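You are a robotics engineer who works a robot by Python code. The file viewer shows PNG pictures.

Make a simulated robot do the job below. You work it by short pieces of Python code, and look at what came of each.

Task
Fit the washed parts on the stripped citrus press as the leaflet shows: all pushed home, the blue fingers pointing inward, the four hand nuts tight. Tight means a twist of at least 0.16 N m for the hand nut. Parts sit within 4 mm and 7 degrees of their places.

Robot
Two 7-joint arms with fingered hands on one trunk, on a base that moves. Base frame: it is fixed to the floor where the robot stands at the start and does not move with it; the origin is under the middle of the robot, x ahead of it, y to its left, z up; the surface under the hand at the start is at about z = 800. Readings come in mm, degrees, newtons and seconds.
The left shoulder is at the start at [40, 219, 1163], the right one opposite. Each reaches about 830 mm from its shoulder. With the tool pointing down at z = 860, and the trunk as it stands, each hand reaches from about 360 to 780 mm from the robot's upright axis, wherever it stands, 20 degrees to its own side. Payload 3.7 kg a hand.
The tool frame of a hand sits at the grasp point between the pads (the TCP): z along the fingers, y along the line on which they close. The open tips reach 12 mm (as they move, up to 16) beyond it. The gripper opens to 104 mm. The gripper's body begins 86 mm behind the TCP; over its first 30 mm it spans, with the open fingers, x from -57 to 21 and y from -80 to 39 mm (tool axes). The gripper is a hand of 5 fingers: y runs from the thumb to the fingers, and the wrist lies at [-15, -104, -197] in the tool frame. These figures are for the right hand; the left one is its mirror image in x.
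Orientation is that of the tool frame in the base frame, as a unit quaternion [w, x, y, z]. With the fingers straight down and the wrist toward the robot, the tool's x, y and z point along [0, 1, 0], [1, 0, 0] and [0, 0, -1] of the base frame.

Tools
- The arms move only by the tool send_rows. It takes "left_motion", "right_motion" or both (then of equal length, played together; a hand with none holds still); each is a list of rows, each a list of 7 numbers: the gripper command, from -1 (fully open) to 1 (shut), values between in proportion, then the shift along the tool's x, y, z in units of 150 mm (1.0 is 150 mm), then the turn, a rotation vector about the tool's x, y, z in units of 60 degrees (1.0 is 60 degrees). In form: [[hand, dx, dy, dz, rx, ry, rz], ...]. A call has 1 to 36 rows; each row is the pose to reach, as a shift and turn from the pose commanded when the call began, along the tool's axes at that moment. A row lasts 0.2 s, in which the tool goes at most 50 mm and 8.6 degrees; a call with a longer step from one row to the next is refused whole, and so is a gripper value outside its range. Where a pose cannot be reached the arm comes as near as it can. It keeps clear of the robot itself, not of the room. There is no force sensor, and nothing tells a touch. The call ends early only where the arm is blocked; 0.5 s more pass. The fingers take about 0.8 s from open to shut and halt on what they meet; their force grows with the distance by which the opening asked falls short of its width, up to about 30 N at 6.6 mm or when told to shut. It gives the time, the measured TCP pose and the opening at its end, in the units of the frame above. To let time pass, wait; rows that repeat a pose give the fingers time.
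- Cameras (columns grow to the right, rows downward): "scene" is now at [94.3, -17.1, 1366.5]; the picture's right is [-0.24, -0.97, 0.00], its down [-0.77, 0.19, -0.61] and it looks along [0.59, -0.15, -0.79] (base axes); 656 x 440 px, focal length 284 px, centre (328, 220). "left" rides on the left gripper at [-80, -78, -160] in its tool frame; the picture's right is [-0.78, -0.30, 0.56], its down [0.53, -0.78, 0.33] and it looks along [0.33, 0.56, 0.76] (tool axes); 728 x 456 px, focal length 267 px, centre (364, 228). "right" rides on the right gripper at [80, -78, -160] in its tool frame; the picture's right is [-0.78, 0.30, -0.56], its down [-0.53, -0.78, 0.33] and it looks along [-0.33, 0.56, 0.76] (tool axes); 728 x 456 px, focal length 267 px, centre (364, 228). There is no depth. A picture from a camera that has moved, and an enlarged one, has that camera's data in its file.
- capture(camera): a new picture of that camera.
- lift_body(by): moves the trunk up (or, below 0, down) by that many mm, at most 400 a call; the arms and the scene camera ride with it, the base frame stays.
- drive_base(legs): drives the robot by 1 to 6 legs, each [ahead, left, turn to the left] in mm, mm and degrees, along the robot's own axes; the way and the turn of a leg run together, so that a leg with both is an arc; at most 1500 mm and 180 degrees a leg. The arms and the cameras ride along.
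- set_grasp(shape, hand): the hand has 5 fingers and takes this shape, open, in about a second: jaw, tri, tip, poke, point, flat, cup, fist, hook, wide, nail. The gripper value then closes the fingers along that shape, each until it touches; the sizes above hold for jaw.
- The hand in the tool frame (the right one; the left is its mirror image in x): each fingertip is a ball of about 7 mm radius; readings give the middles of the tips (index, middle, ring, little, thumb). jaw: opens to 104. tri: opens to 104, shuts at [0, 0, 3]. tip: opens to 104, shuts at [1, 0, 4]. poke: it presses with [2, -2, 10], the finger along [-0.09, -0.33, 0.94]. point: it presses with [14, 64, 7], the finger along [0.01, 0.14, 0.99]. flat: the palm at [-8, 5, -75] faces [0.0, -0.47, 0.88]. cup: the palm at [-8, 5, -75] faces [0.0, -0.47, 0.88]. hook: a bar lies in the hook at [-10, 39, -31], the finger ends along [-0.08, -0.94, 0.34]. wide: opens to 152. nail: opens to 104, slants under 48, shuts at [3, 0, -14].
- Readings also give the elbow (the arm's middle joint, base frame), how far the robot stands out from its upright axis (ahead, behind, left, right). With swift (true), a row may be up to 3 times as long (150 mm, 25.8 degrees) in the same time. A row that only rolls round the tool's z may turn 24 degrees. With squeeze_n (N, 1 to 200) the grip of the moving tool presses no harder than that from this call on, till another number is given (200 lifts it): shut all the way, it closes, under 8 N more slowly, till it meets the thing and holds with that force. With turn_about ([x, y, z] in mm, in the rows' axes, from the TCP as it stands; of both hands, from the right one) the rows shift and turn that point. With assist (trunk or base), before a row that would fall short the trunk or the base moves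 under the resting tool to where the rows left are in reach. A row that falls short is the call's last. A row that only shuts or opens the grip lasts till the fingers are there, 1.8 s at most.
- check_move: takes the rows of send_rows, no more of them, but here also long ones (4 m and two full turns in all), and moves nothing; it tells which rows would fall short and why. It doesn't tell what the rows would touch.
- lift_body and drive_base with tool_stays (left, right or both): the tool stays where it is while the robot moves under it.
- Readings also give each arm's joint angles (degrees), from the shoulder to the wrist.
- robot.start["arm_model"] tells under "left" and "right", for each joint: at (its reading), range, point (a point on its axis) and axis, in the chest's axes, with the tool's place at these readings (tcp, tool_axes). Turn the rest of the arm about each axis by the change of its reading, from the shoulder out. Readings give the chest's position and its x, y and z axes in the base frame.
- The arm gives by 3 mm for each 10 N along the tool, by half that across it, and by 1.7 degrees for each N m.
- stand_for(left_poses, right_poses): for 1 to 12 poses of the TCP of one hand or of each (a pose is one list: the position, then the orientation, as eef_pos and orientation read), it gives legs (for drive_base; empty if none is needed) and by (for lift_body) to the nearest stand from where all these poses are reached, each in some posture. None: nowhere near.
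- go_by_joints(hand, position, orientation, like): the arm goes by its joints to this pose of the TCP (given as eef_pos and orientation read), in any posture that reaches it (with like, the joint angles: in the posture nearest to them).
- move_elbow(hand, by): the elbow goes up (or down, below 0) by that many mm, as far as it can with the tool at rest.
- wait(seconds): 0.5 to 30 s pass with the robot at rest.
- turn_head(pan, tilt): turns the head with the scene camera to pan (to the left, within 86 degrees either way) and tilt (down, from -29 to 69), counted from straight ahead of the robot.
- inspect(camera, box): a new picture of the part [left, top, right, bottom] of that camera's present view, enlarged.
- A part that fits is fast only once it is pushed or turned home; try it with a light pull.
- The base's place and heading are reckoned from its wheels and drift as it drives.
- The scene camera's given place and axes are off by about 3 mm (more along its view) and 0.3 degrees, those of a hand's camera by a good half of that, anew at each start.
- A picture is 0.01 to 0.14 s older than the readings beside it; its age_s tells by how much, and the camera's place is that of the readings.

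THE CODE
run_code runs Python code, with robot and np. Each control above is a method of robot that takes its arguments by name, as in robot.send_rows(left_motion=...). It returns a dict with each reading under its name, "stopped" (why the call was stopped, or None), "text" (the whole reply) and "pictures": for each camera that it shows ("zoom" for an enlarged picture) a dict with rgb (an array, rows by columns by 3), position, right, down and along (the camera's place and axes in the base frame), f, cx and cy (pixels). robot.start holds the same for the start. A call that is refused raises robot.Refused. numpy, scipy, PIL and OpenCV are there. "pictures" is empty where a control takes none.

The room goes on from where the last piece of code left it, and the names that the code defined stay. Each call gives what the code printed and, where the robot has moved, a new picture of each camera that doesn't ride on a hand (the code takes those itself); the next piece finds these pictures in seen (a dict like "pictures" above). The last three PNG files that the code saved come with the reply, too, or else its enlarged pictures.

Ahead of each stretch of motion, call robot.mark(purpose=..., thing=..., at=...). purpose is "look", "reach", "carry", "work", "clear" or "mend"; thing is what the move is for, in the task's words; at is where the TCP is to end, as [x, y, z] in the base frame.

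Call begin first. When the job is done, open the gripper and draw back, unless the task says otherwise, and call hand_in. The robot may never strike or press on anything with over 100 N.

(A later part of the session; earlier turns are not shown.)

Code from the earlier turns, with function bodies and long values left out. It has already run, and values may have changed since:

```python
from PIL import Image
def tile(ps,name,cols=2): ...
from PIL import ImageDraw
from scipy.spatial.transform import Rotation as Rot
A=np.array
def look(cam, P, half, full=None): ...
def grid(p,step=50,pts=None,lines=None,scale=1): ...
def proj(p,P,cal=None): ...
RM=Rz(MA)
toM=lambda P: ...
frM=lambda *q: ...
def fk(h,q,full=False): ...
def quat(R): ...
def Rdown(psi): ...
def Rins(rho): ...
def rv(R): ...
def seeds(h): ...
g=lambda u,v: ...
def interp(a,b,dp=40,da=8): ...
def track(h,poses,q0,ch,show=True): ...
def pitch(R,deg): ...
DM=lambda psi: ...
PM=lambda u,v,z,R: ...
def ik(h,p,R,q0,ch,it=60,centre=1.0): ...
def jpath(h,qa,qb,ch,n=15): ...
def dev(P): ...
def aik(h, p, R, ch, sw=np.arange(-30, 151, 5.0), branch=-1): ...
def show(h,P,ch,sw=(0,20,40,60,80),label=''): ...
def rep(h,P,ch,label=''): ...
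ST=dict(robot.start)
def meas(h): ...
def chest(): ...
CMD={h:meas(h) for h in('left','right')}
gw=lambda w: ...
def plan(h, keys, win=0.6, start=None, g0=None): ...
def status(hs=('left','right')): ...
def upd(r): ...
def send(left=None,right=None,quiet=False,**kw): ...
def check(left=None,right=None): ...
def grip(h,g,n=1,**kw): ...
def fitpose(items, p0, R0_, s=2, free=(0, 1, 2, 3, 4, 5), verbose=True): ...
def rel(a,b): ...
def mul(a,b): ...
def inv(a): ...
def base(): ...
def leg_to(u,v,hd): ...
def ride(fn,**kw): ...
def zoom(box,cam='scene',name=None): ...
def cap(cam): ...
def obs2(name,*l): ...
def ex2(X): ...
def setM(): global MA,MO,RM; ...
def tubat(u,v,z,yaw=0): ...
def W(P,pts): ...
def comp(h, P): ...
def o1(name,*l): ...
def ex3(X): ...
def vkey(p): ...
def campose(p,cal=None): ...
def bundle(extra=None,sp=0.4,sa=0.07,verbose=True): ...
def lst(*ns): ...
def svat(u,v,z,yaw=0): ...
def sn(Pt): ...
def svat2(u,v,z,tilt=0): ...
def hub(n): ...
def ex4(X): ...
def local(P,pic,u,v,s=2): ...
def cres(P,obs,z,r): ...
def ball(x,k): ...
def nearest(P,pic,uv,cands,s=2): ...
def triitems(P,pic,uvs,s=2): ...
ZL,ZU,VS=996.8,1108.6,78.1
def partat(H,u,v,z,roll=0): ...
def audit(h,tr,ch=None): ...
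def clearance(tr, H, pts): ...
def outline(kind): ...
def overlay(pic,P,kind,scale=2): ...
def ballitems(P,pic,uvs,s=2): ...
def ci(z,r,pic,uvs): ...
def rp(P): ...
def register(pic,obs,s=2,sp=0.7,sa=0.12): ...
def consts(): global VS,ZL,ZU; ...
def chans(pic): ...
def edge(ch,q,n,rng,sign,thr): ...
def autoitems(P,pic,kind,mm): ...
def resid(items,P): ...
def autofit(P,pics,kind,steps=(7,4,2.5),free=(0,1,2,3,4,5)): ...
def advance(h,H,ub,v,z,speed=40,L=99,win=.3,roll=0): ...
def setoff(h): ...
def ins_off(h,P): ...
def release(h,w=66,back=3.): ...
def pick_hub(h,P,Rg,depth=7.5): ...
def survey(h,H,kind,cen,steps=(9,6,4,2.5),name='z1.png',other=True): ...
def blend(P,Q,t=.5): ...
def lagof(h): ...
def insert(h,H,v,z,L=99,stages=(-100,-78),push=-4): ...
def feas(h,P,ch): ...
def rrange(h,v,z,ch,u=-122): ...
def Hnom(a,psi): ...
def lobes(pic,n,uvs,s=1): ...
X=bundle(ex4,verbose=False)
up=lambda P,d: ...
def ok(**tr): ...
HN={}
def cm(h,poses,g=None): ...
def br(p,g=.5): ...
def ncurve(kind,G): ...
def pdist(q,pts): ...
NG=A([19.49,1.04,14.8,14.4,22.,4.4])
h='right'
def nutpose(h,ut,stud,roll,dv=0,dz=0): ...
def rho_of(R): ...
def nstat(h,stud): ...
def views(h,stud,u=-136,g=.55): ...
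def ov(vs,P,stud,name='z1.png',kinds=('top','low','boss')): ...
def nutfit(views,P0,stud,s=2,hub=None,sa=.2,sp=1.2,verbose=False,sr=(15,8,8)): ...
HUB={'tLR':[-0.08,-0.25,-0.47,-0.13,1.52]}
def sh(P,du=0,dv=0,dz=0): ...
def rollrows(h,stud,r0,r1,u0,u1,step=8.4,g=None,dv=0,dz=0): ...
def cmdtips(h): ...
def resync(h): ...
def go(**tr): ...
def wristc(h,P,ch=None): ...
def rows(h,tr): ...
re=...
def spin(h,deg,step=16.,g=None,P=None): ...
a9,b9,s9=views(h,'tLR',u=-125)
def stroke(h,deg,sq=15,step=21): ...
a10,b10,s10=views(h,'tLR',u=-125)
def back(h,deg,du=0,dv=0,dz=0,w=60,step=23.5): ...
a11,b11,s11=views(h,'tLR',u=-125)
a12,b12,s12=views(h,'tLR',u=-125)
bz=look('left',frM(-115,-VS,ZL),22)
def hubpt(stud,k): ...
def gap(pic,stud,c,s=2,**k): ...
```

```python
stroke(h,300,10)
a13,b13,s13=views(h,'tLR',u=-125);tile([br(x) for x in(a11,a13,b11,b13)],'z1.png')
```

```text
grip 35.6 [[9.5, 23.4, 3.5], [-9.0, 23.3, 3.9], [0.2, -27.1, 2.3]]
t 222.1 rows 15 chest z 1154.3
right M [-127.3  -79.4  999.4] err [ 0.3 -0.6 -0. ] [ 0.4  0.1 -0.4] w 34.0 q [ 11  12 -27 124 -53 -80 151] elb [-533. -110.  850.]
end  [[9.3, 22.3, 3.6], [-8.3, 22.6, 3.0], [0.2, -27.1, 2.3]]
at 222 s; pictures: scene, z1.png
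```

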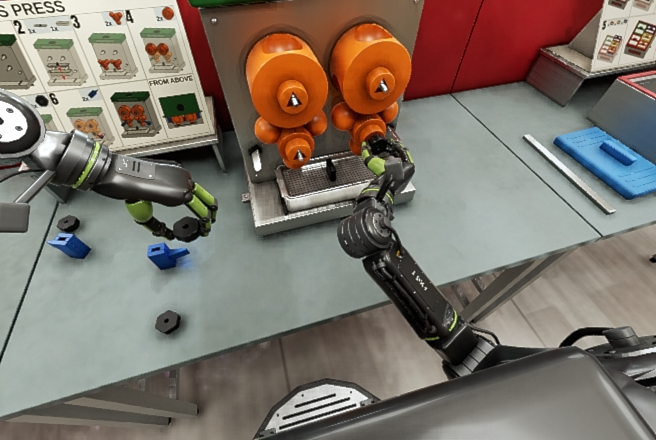

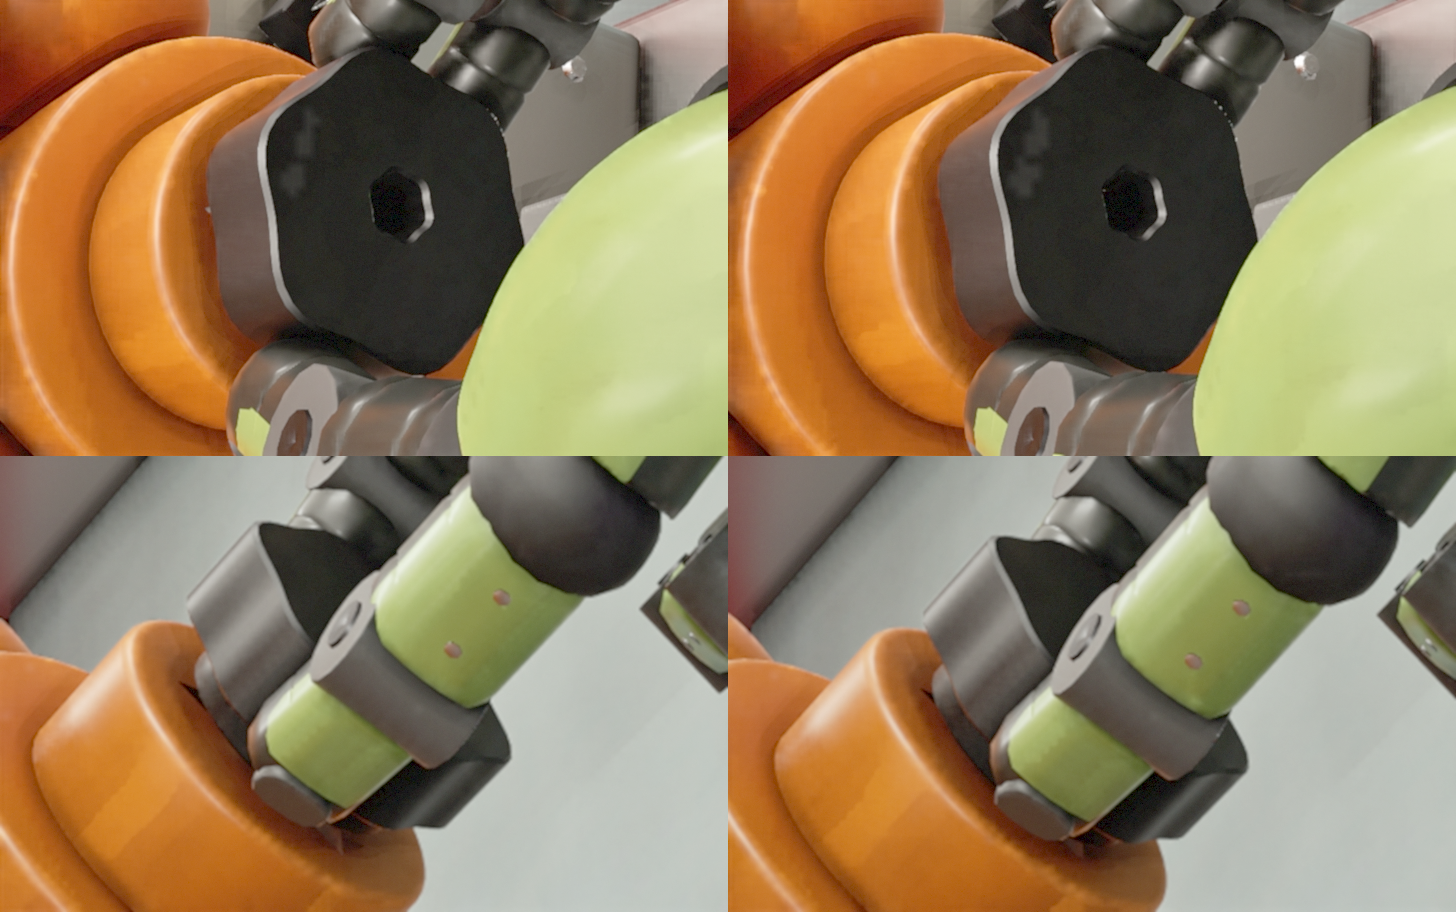

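```python
back(h,300,du=1.)
stroke(h,100,10)
def handview(h): return look(h,meas(h)[0]+meas(h)[1][:,2]*-3.5,60)
v1=handview(h)
tile([br(x) for x in(a13,v1)],'z1.png')
```

```text
t 228.8 rows 14 chest z 1153.7
right M [-125.4  -78.5  997.6] err [ 1.2  0.3 -1.8] [ 0.1  0.1 -0.1] w 51.8 q [ 108   50 -125  132   28  -77  -92] elb [-406. -292. 1215.]
grip 34.8 [[8.8, 22.4, 4.2], [-8.8, 23.1, 3.7], [-0.1, -26.9, 3.1]]
t 232.4 rows 5 chest z 1153.7
right M [-127.6  -78.5  998. ] err [-1.   0.4 -1.4] [-0.   0.1  0.1] w 32.4 q [ 22  72 -40 122 -29  -2   2] elb [-559. -355. 1056.]
end  [[8.8, 22.4, 4.2], [-9.0, 23.8, 3.9], [-2.1, -25.7, 2.9]]
at 232 s; pictures: scene, z1.png
```

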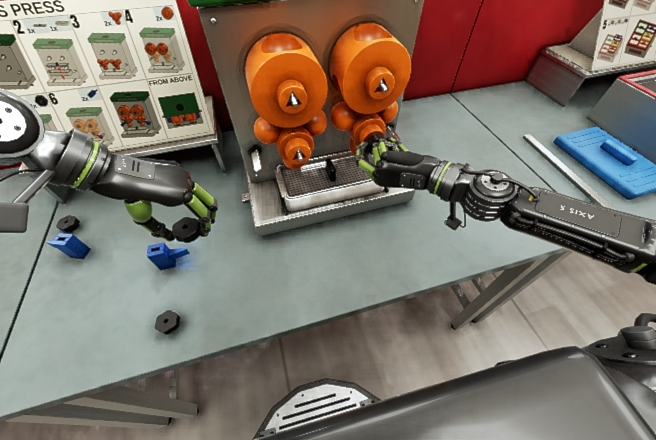

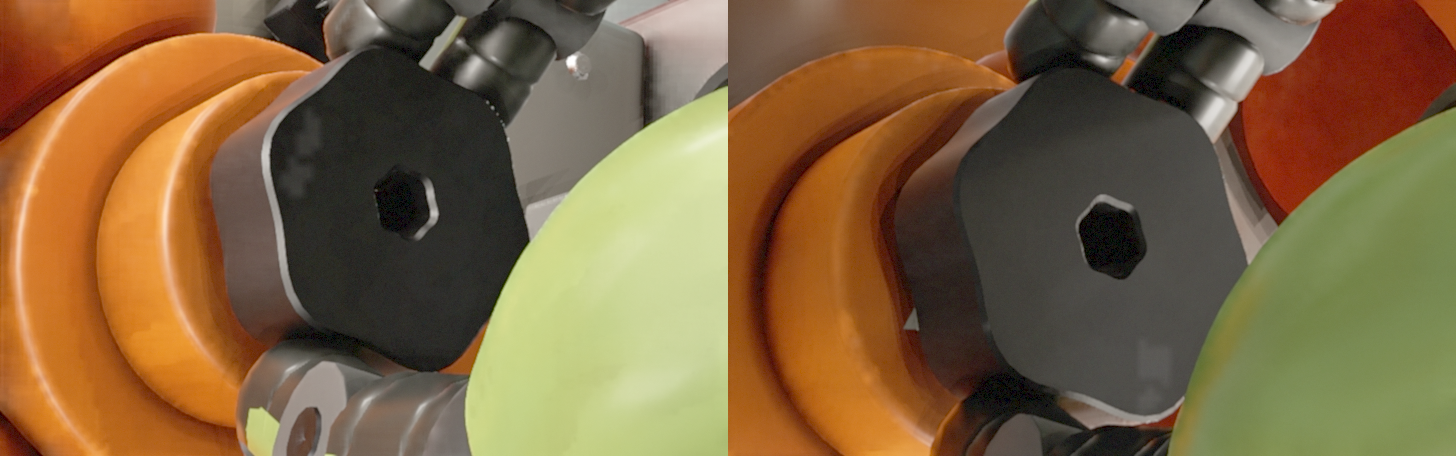

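```python
import cv2
from scipy.ndimage import map_coordinates,gaussian_filter
from scipy.optimize import minimize
def nutangle(pic,stud,ut,rho,rng=30,kinds=('top',),shift=21):
    I=gaussian_filter((pic['rgb']/255.)**.45,(1.3,1.3,0));gy,gx=np.gradient(I,axis=(0,1));T=toM(X[stud])
    def pts(r):
        P=(frM(ut,T[1],T[2]),Rins(r));q=proj(pic,W(P,ncurve('top',NG)));d=np.gradient(q,axis=0);n=d[:,::-1]*[1,-1];n/=np.linalg.norm(n,axis=1)[:,None];return q[:-1],n[:-1]
    def score(q,n):
        c=[q[...,1].ravel(),q[...,0].ravel()];s=0
        for k in range(3): s=s+(map_coordinates(gx[...,k],c,order=1).reshape(q.shape[:-1])*n[:,0]+map_coordinates(gy[...,k],c,order=1).reshape(q.shape[:-1])*n[:,1])**2
        return np.minimum(np.sqrt(s),.03).mean(-1)
    D=A([(x,y) for x in np.arange(-shift,shift+1,3.) for y in np.arange(-shift,shift+1,3.)]);best=(0,)
    for r in np.arange(rho-rng,rho+rng,3.):
        q,n=pts(r);s=score(q[None]+D[:,None],n);i=s.argmax()
        if s[i]>best[0]: best=(s[i],r,*D[i])
    def f(x):
        q,n=pts(x[0]);c=q.mean(0);return -score(c+(q-c)*(1+x[3]/100)+x[1:3],n)+1e-5*x[3]**2
    x0=A([*best[1:],0]);o=minimize(f,x0,method='Nelder-Mead',options=dict(initial_simplex=np.vstack([x0,x0+np.diag([2,2,2,1.])]),xatol=.05,fatol=1e-6))
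    q,n=pts(o.x[0]);c=q.mean(0);q=c+(q-c)*(1+o.x[3]/100)+o.x[1:3]
    im=Image.fromarray(br(pic)['rgb']);d=ImageDraw.Draw(im)
    for x,y in q[::2]: d.ellipse([x-1,y-1,x+1,y+1],fill=(0,255,0))
    return o.x[0],im,-o.fun
ims=[]
for p,rho in((a9,103),(a11,103),(a13,103),(v1,-97)):
    an,im,sc=nutangle(p,'tLR',-131.5,rho);print(round(an-rho,1),sc);ims.append(im)
tile(ims,'z1.png')
```

```text
-0.2 0.027434424971044445
-2.3 0.02490967143820128
-4.8 0.02511201671950524
-10.0 0.02193032247093508
at 232 s; pictures: z1.png
```

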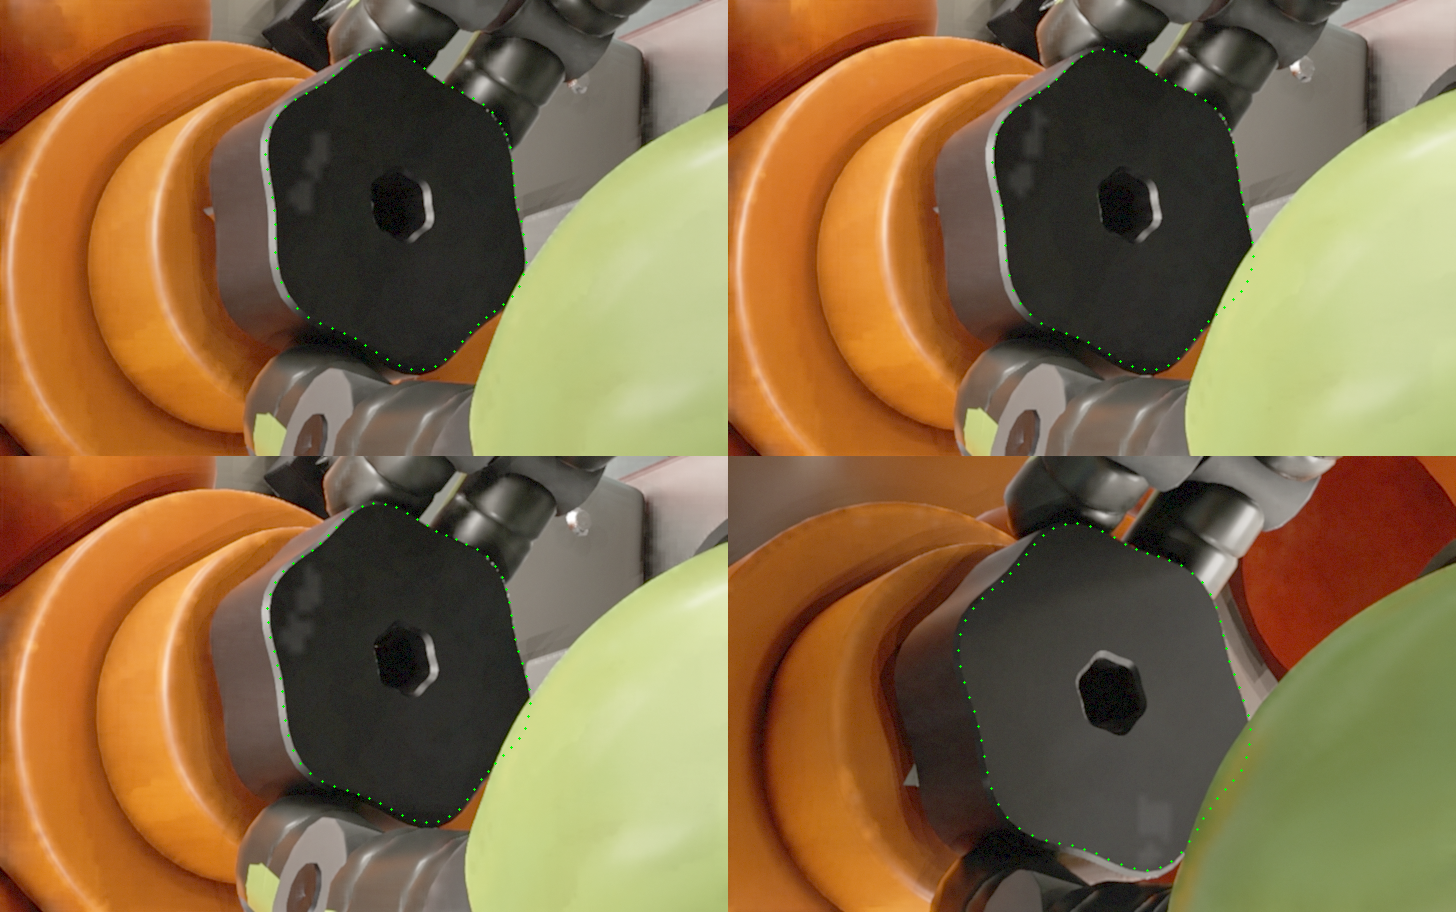

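```python
def turn(h,stud,deg,step=15,ut=-130.5,prev=0):
    go(**{h:spin(h,deg,step)},quiet=True);m=meas(h);rho=rho_of(m[1]);v=handview(h)
    an,im,sc=nutangle(v,stud,ut,rho+prev-8)
    print('t',ST['time'],'rho %.1f nut %.1f (mod60 %.1f) lag %.1f'%(rho,an,an%60,an-rho),'rollerr %.2f'%(np.degrees(rv(m[1]@CMD[h][1].T))@RM[:,0]),'poserr',np.round((m[0]-CMD[h][0])@RM,1),'w',ST[h+'_width'],A(ST[h+'_fingertips'])[[0,1,4]].tolist(),np.round(ST[h+'_joint angles']).astype(int))
    return an-rho,im
lg,im=turn(h,'tLR',45,prev=-10);tile([ims[3],im],'z1.png')
```

```text
t 233.6 rho -51.3 nut -56.9 (mod60 3.1) lag -5.7 rollerr 0.75 poserr [-1.6  1.8 -1.4] w 31.9 [[8.9, 22.3, 4.1], [-9.0, 23.8, 3.9], [0.3, -26.2, 3.0]] [ -3  36  -5 114 -21  17   4]
at 234 s; pictures: scene, z1.png
```

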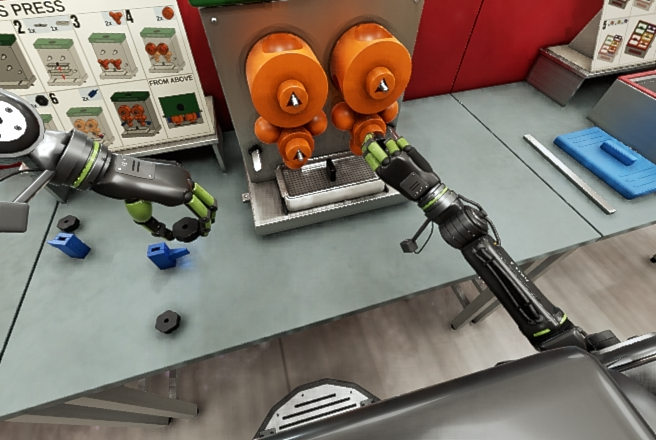

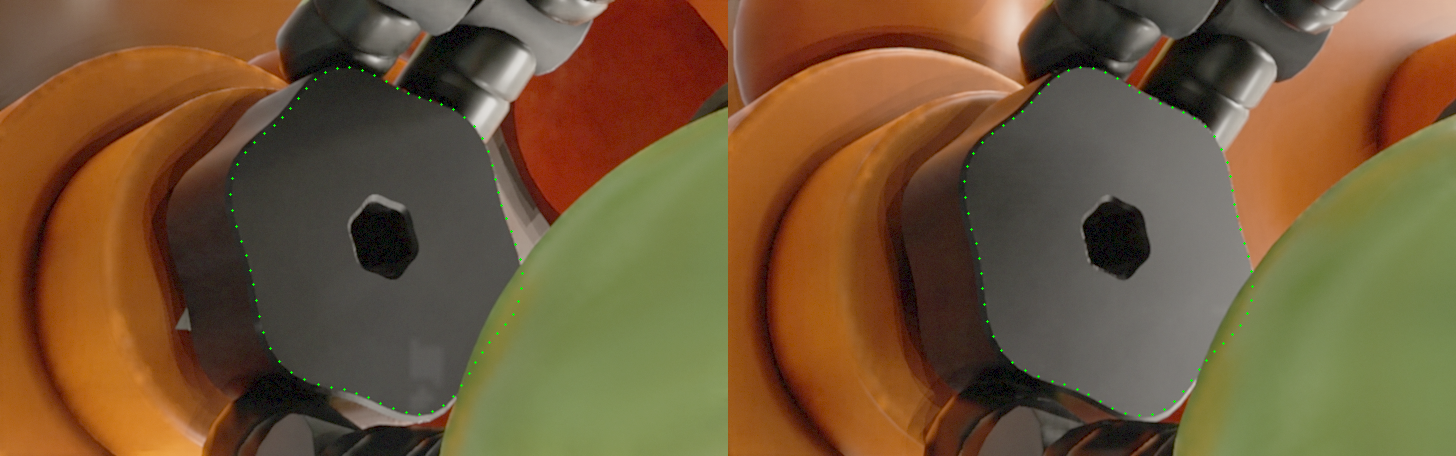

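```python
ims=[]
for d in (80,75):
    l2,im=turn(h,'tLR',d,step=20,prev=lg);ims.append(im)
    if abs(l2-lg)>8: break
    lg=l2
bz=look('left',frM(-115,-VS,ZL),30)
tile(ims+[br(bz)],'z1.png')
```

```text
t 236.0 rho 28.2 nut -3.5 (mod60 56.5) lag -31.6 rollerr 0.17 poserr [ 0.4 -1.8  0.1] w 33.7 [[9.8, 22.2, 4.3], [-8.9, 23.2, 4.5], [-4.8, -25.3, 2.2]] [ -3  12 -13 111  66  35 -36]
at 236 s; pictures: scene, z1.png
```

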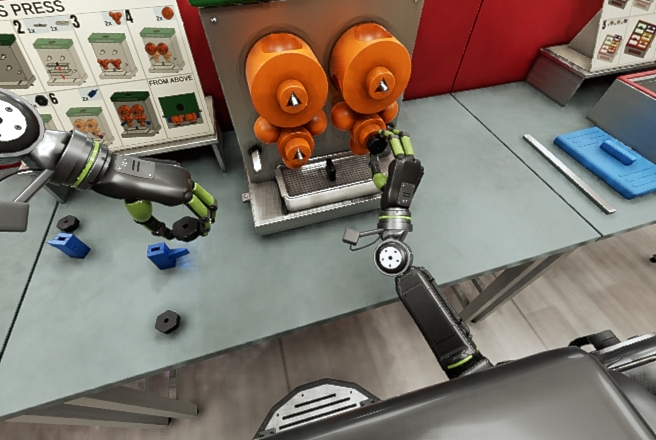

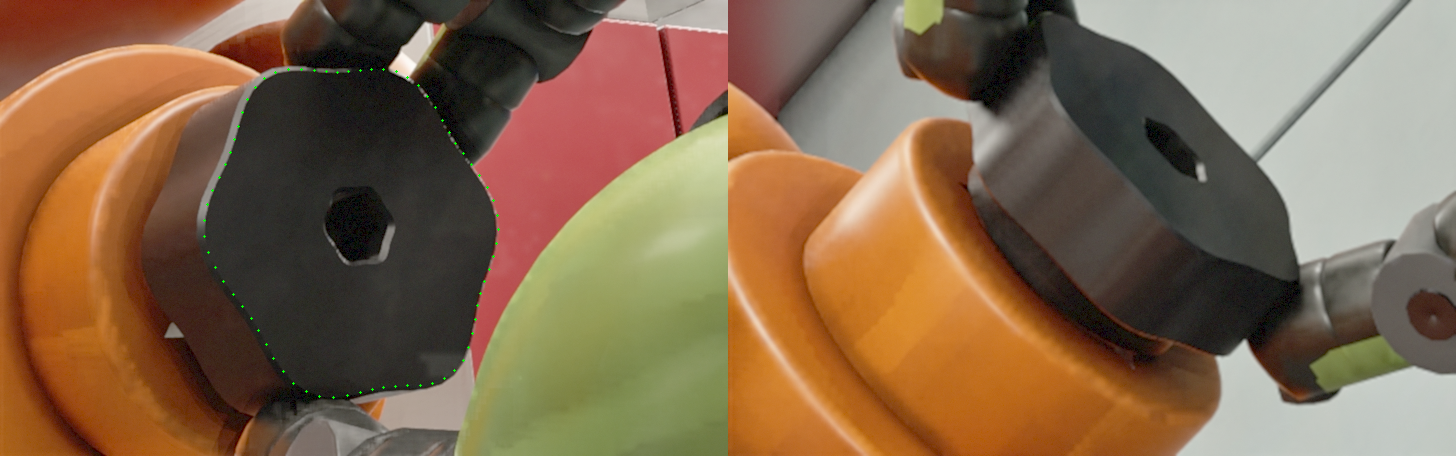

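```python
go(right=[(1.,*CMD[h])],squeeze_n=20,quiet=True)
m=meas(h);print(np.degrees(rv(m[1]@CMD[h][1].T))@RM[:,0],ST['right_fingertips'])
lg,im=turn(h,'tLR',24,step=8,prev=-31)
tile(ims+[im],'z1.png')
```

```text
0.06107290683633472 [[9.8, 22.2, 4.3], [-9.1, 21.4, 3.6], [-25.1, -5.5, -64.8], [-37.3, -6.8, -69.8], [-3.1, -24.0, 3.5]]
t 237.8 rho 51.8 nut -3.4 (mod60 56.6) lag -55.3 rollerr -0.16 poserr [-0.7 -5.5 -4.8] w 27.0 [[8.7, 23.4, 4.7], [-8.4, 15.6, 2.3], [-5.5, -22.4, 2.1]] [ -1   9 -17 114  88  46 -40]
at 238 s; pictures: scene, z1.png
```

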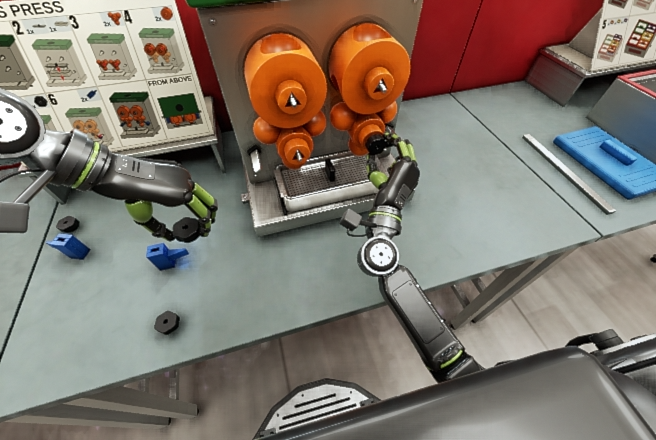

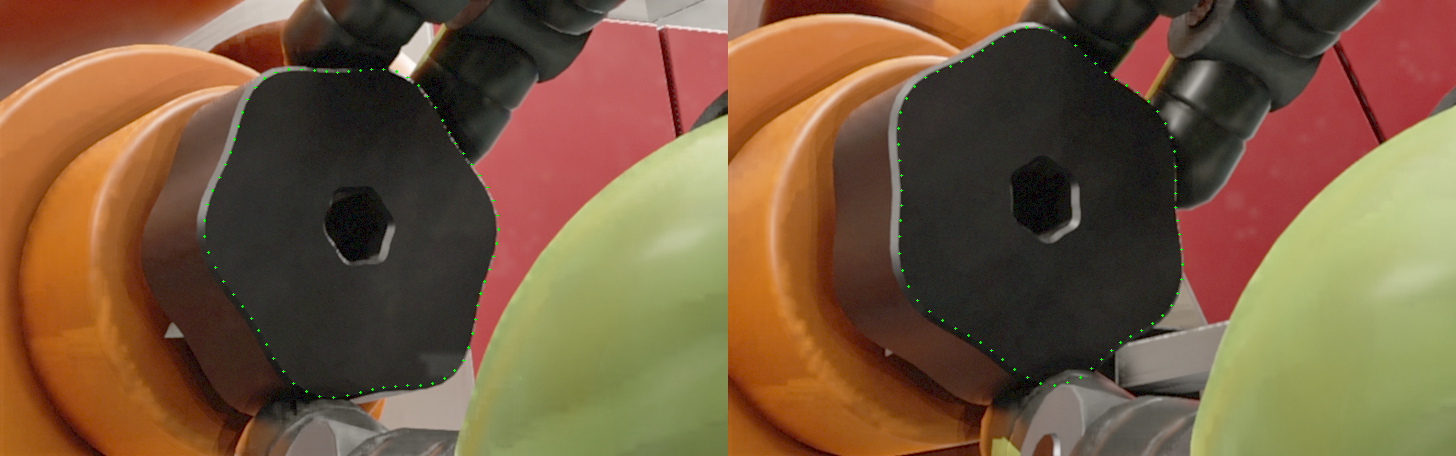

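```python
Pw=(frM(-205,-195,1010),Rins(-85))
t=[(gw(60),*CMD[h])]*2+plan(h,[(sh(CMD[h],-32),130,None),(Pw,150,None,40)],win=.4,g0=gw(60))
robot.mark(purpose='clear',thing='hand nut',at=list(Pw[0]))
go(right=t)
bz=look('left',frM(-120,-VS,ZL),26);sz=look('scene',frM(-120,-VS,ZL),28)
an,im,sc=nutangle(sz,'tLR',-130,-3.4);print(an)
tile([grid(br(bz)),im,cap('right')],'z1.png')
ch=chest()
for rho in (-45,-30,0,45,90,135,180,210,225):
    print(rho,[(int(t),q.round().astype(int).tolist(),round(m)) for t,q,m,e in aik('left',frM(-130,VS,ZL),Rins(rho),ch,np.arange(0,101,20.)) if m>0])
```

```text
t 244.1 rows 23 chest z 1151.6
right M [-205.8 -195.2 1010.4] err [-0.8 -0.2  0.4] [ 0.4 -0.1  0.1] w 61.8 q [-59  73  39 118  20  28 -36] elb [-681. -353. 1096.]
-3.1331958975114156
-45 [(20, [23, -17, -58, 74, -104, -86, 132], 6), (40, [34, -12, -71, 74, -88, -99, 131], 11), (60, [46, -9, -86, 74, -72, -111, 133], 4)]
-30 [(0, [12, -20, -44, 78, -126, -67, 128], 3), (20, [21, -13, -57, 78, -109, -78, 122], 10), (40, [32, -7, -71, 78, -94, -91, 119], 16), (60, [44, -5, -86, 78, -78, -104, 120], 11)]
0 [(0, [7, -14, -40, 88, -136, -46, 111], 9), (20, [17, -5, -54, 88, -116, -58, 101], 18), (40, [29, 2, -68, 88, -99, -71, 96], 25), (60, [42, 5, -84, 88, -85, -85, 95], 28), (80, [55, 4, -100, 88, -71, -99, 98], 16), (100, [68, 0, -116, 88, -55, -112, 105], 3)]
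45 [(0, [4, -9, -34, 105, -119, -7, 59], 14), (20, [14, 3, -47, 105, -91, -23, 43], 26), (40, [26, 12, -62, 105, -82, -40, 45], 35), (60, [41, 17, -78, 105, -73, -56, 50], 39), (80, [57, 18, -96, 105, -65, -71, 56], 39), (100, [72, 14, -113, 105, -55, -85, 65], 30)]
90 [(0, [8, -11, -32, 116, 2, -39, -96], 12), (20, [18, 2, -43, 116, -10, -40, -68], 25), (40, [30, 13, -56, 116, -20, -45, -43], 28), (60, [46, 20, -72, 116, -25, -51, -21], 28), (80, [63, 22, -90, 116, -26, -59, -2], 28), (100, [80, 20, -108, 116, -25, -66, 16], 28)]
135 [(0, [16, -19, -36, 115, -16, -75, -123], 4), (20, [27, -7, -45, 115, -10, -79, -106], 16), (40, [40, 3, -56, 115, -3, -81, -88], 26), (60, [54, 11, -70, 115, 4, -80, -71], 29), (80, [70, 14, -85, 115, 10, -78, -53], 29), (100, [87, 13, -101, 115, 16, -74, -36], 29)]
180 [(20, [33, -18, -49, 102, -29, -101, -138], 5), (40, [45, -10, -59, 102, -13, -107, -123], 8), (60, [59, -3, -71, 102, 4, -109, -106], 6), (80, [73, 0, -84, 102, 21, -105, -90], 10), (100, [88, 0, -97, 102, 35, -98, -75], 17)]
210 [(100, [86, -9, -99, 90, 35, -113, -100], 2)]
225 []
at 244 s; pictures: scene, z1.png
```

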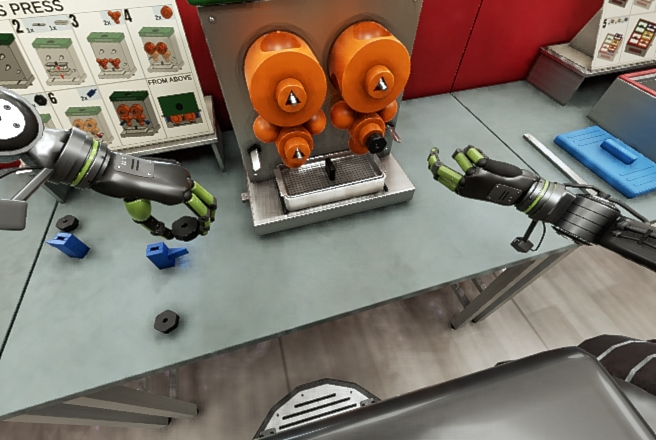

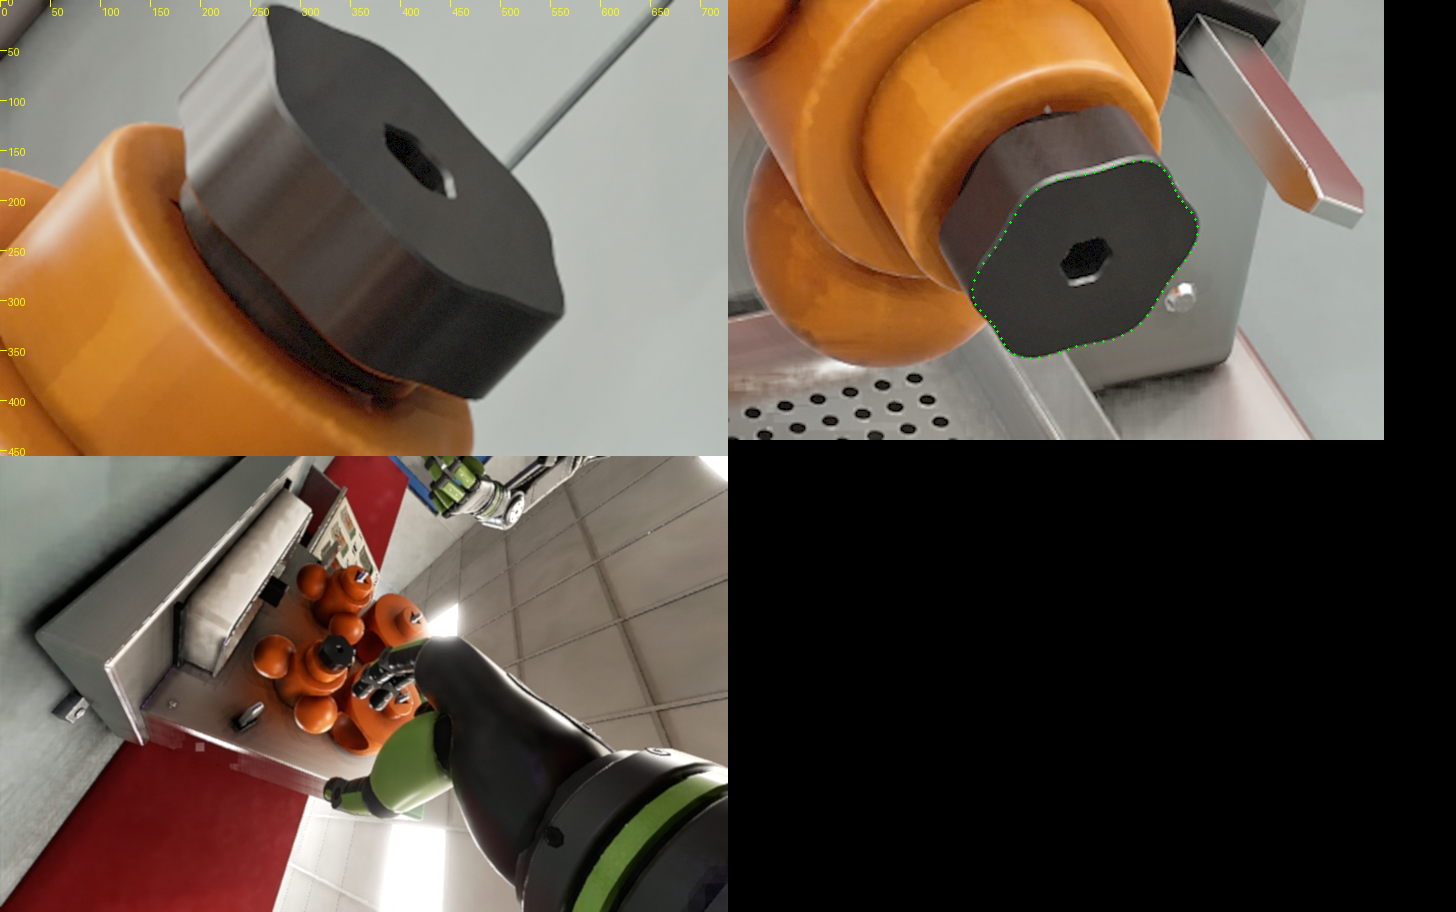

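```python
h='left';resync('left');qa=A(ST['left_joint angles']);ch=chest()
def jfull(h,qa,qb,ch,n=9):
    o=[]
    for t in np.linspace(0,1,n):
        p,R=fk(h,qa+(qb-qa)*t)[:2];p=ch[0]+ch[1]@p;R=ch[1]@R;s=-1 if h=='left' else 1
        o.append((toM(p).round().astype(int).tolist(),np.round(R[:,2]@RM,1).tolist(),toM(p+R@[80*s,-78,-160]).round().astype(int).tolist()))
    return o
for rho,u,v,z,sw in ((-30,-170,VS,ZL,40),(0,-190,110,1010,50),(45,-200,130,1020,60),(90,-200,150,1030,70)):
    t,q,m,e=aik(h,frM(u,v,z),Rins(rho),ch,A([float(sw)]))[0];print(rho,q.round(),round(m),e.round())
    for x in jfull(h,qa,q,ch): print('   ',x)
```

```text
cmd-meas [ 0.8 -0.  -1.2] 0.6063635335414574
-30 [ 30.  -6. -75.  84. -95. -95. 115.] 17 [-430.  325.  883.]
    ([-236, 284, 1002], [0.0, 0.0, -1.0], [-319, 359, 1162])
    ([-193, 470, 963], [-0.0, 0.2, -1.0], [-301, 460, 1125])
    ([-217, 621, 893], [-0.2, 0.4, -0.9], [-301, 536, 1048])
    ([-263, 696, 797], [-0.3, 0.4, -0.9], [-303, 566, 937])
    ([-282, 687, 703], [-0.4, 0.4, -0.8], [-293, 533, 822])
    ([-247, 604, 647], [-0.2, 0.5, -0.9], [-263, 437, 745])
    ([-170, 458, 668], [0.2, 0.5, -0.8], [-226, 288, 745])
    ([-113, 266, 793], [0.7, 0.4, -0.6], [-229, 114, 835])
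    ([-170, 78, 999], [1.0, -0.0, 0.0], [-330, -30, 971])
0 [ 31.  11. -80. 103. -94. -82.  87.] 33 [-419.  416.  885.]
    ([-236, 284, 1002], [0.0, 0.0, -1.0], [-319, 359, 1162])
    ([-200, 455, 961], [0.0, 0.3, -1.0], [-311, 452, 1121])
    ([-214, 593, 903], [-0.0, 0.4, -0.9], [-319, 520, 1050])
    ([-242, 665, 828], [-0.1, 0.5, -0.8], [-328, 545, 956])
    ([-247, 663, 756], [-0.1, 0.6, -0.8], [-324, 517, 861])
    ([-210, 590, 716], [0.0, 0.6, -0.8], [-302, 435, 793])
    ([-150, 454, 740], [0.4, 0.6, -0.7], [-274, 309, 780])
    ([-121, 278, 846], [0.8, 0.4, -0.5], [-276, 160, 835])
    ([-190, 110, 1010], [1.0, -0.0, 0.0], [-350, 31, 932])
45 [ 36.  27. -81. 124. -73. -61.  41.] 20 [-408.  505.  919.]
    ([-236, 284, 1002], [0.0, 0.0, -1.0], [-319, 359, 1162])
    ([-205, 431, 965], [0.1, 0.2, -1.0], [-321, 444, 1122])
    ([-209, 543, 921], [0.1, 0.4, -0.9], [-337, 505, 1063])
    ([-220, 599, 866], [0.1, 0.5, -0.8], [-353, 528, 990])
    ([-215, 592, 815], [0.2, 0.6, -0.8], [-358, 506, 916])
    ([-185, 526, 791], [0.4, 0.6, -0.7], [-348, 443, 860])
    ([-148, 410, 816], [0.6, 0.5, -0.6], [-331, 348, 838])
    ([-139, 266, 898], [0.9, 0.3, -0.4], [-328, 236, 857])
    ([-200, 131, 1020], [1.0, 0.0, 0.0], [-360, 129, 908])
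90 [ 50.  35. -79. 139. -24. -63. -16.] 5 [-368.  539.  982.]
    ([-236, 284, 1002], [0.0, 0.0, -1.0], [-319, 359, 1162])
    ([-218, 410, 977], [0.1, 0.2, -1.0], [-331, 441, 1133])
    ([-225, 499, 942], [0.2, 0.3, -0.9], [-354, 498, 1089])
    ([-234, 537, 899], [0.3, 0.4, -0.9], [-375, 519, 1033])
    ([-227, 522, 860], [0.4, 0.5, -0.8], [-382, 502, 977])
    ([-202, 461, 845], [0.5, 0.4, -0.7], [-375, 453, 935])
    ([-173, 367, 870], [0.7, 0.4, -0.6], [-361, 383, 917])
    ([-164, 256, 937], [0.9, 0.2, -0.3], [-352, 305, 924])
    ([-200, 151, 1030], [1.0, 0.0, 0.0], [-360, 229, 950])
at 244 s; pictures: scene
```

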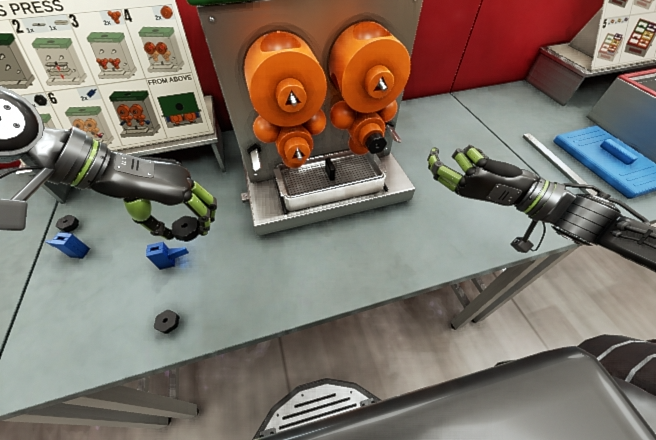

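```python
def jeval(h,qa,qb,ch,n=11):
    P=[];C=[];s=-1 if h=='left' else 1
    for t in np.linspace(0,1,n):
        p,R=fk(h,qa+(qb-qa)*t)[:2];p=ch[0]+ch[1]@p;R=ch[1]@R;P.append(toM(p));C.append(toM(p+R@[80*s,-78,-160]))
    return A(P),A(C)
res=[]
for rho in (45,75,90,120):
 for pt in (0,30,60):
  R=Rot.from_rotvec(RM[:,1]*np.radians(pt)).as_matrix()@Rins(rho)
  for u in (-230,-190):
   for v in (120,180,250):
    for z in (1020,1080,1140):
     o=aik(h,frM(u,v,z),R,ch,A([60.,80,100]))
     for t,q,m,e in o or []:
        if m<10: continue
        P,C=jeval(h,qa,q,ch)
        if P[:,2].min()<958: continue
        near=P[P[:,1]<290]
        if near[:,0].max()>-170: continue
        L=np.linalg.norm(np.diff(P,axis=0),axis=1).sum()+np.linalg.norm(P[-1]-[-165,VS,ZL])
        res.append((round(L),rho,pt,u,v,z,t,q.round().tolist(),round(m),P[:,2].min().round(),P[:,1].max().round()))
res.sort()
for x in res[:14]: print(x)
```

```text
(594, 90, 60, -230, 250, 1020, np.float64(80.0), [81.0, 57.0, -69.0, 134.0, 77.0, -61.0, -18.0], 10, np.float64(989.0), np.float64(462.0))
(597, 90, 60, -230, 250, 1020, np.float64(60.0), [58.0, 46.0, -41.0, 134.0, 72.0, -79.0, -23.0], 10, np.float64(973.0), np.float64(457.0))
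(598, 90, 60, -230, 250, 1080, np.float64(80.0), [93.0, 55.0, -68.0, 130.0, 88.0, -64.0, -18.0], 14, np.float64(1002.0), np.float64(456.0))
(600, 120, 60, -230, 250, 1020, np.float64(100.0), [113.0, 50.0, -102.0, 123.0, 106.0, -55.0, -56.0], 21, np.float64(1002.0), np.float64(464.0))
(602, 90, 60, -230, 250, 1080, np.float64(60.0), [70.0, 45.0, -41.0, 130.0, 81.0, -83.0, -20.0], 14, np.float64(1002.0), np.float64(453.0))
(604, 90, 60, -230, 250, 1020, np.float64(100.0), [114.0, 57.0, -106.0, 134.0, 80.0, -42.0, -13.0], 10, np.float64(1002.0), np.float64(467.0))
(604, 90, 60, -230, 250, 1080, np.float64(100.0), [124.0, 56.0, -104.0, 130.0, 95.0, -46.0, -19.0], 14, np.float64(1002.0), np.float64(459.0))
(605, 120, 60, -230, 180, 1020, np.float64(100.0), [106.0, 38.0, -94.0, 119.0, 99.0, -57.0, -44.0], 25, np.float64(1002.0), np.float64(462.0))
(606, 90, 60, -230, 180, 1020, np.float64(100.0), [105.0, 43.0, -96.0, 130.0, 70.0, -49.0, 1.0], 14, np.float64(991.0), np.float64(462.0))
(606, 120, 60, -230, 250, 1020, np.float64(80.0), [86.0, 49.0, -71.0, 123.0, 96.0, -73.0, -52.0], 21, np.float64(995.0), np.float64(466.0))
(611, 120, 60, -230, 250, 1080, np.float64(100.0), [120.0, 49.0, -99.0, 119.0, 116.0, -60.0, -58.0], 25, np.float64(1002.0), np.float64(461.0))
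(612, 90, 60, -230, 180, 1080, np.float64(100.0), [112.0, 43.0, -91.0, 127.0, 84.0, -53.0, -4.0], 17, np.float64(1002.0), np.float64(455.0))
(614, 90, 60, -230, 180, 1020, np.float64(80.0), [81.0, 41.0, -70.0, 130.0, 68.0, -67.0, -7.0], 14, np.float64(970.0), np.float64(462.0))
(617, 75, 60, -230, 180, 1080, np.float64(100.0), [110.0, 43.0, -90.0, 133.0, 68.0, -56.0, 20.0], 11, np.float64(1002.0), np.float64(456.0))
at 244 s; pictures: none, as the robot has not moved
```

```python
done=False
for rho,pt,u,v,z,sw in ((90,60,-230,180,1030,80),(90,60,-230,250,1060,80),(120,60,-230,250,1030,80),(90,90,-235,250,1020,80)):
    R=Rot.from_rotvec(RM[:,1]*np.radians(pt)).as_matrix()@Rins(rho);P=(frM(u,v,z),R)
    t,q,m,e=aik(h,*P,ch,A([float(sw)]))[0];Pp,C=jeval(h,qa,q,ch);print(q.round(),round(m),Pp[:,2].min().round(),Pp[:,1].max().round(),Pp[:,0].max().round())
    try:
        robot.mark(purpose='carry',thing='hand nut',at=list(P[0]))
        cr=CMD['right']
        r=ride(robot.go_by_joints,hand='left',position=list(P[0]),orientation=list(quat(P[1])),like=list(q));done=True;CMD['right']=cr;break
    except robot.Refused as e: print(e)
print(done)
if done:
    resync('left')
    for r0 in (-60,-45,-30):
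        rs=np.arange(r0,226,12.)
        t=cm(h,[(frM(-165,VS,ZL),Rins(r0))]+[(frM(-130,VS,ZL),Rins(r)) for r in rs]);print(r0,t[:260])
        m=re.search(r'row (\d+)',t)
        if m: print('  first short at',rs[int(m.group(1))-2])
```

```text
[ 83.  41. -69. 130.  69. -68.  -7.] 14 977.0 460.0 -217.0
None t 249.0 base [-635.4  167.     0. ] -2.516143188225964 chest z 1151.7
left M [-230.4  179.4 1030.5] err [0. 0. 0.] [0. 0. 0.] w 33.2 q [ 82  40 -68 130  69 -69  -7] elb [-325.  565. 1124.]
right M [-204.6 -194.2 1009.2] err [0. 0. 0.] [0. 0. 0.] w 61.8 q [-59  73  38 118  20  28 -36] elb [-679. -355. 1097.]
True
cmd-meas [ 0.4  0.6 -0.1] 1.1545013841279796
-60 every row is in reach
-45 every row is in reach
-30 every row is in reach
at 249 s; pictures: scene
```

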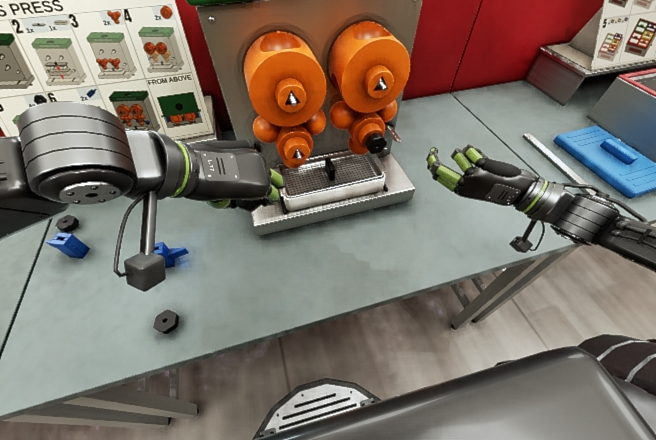

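```python
HN['left']=(A([.8,-.3,-4.6]),np.eye(3))
P0=partat(HN['left'],-162,VS,ZL,-45);mid=(frM(-195,115,1012),blend(CMD[h],P0,.5)[1])
t=plan(h,[(mid,150,None,41),(P0,150,None,41)],win=.4)
robot.mark(purpose='carry',thing='hand nut',at=list(P0[0]))
go(left=t)
a,b,s=views(h,'tLL',u=-143)
grid(br(a),scale=2).save('z1.png');grid(br(b),scale=2).save('z2.png');grid(br(s,.45),scale=2).save('z3.png')
```

```text
t 254.3 rows 20 chest z 1152.8
left M [-158.2   77.8 1000. ] err [-0.8  0.1  0.5] [ 0.2 -0.3  0.2] w 33.3 q [  36  -10  -78   78  -85 -106  128] elb [-405.  306.  906.]
at 254 s; pictures: scene, z1.png, z2.png, z3.png
```

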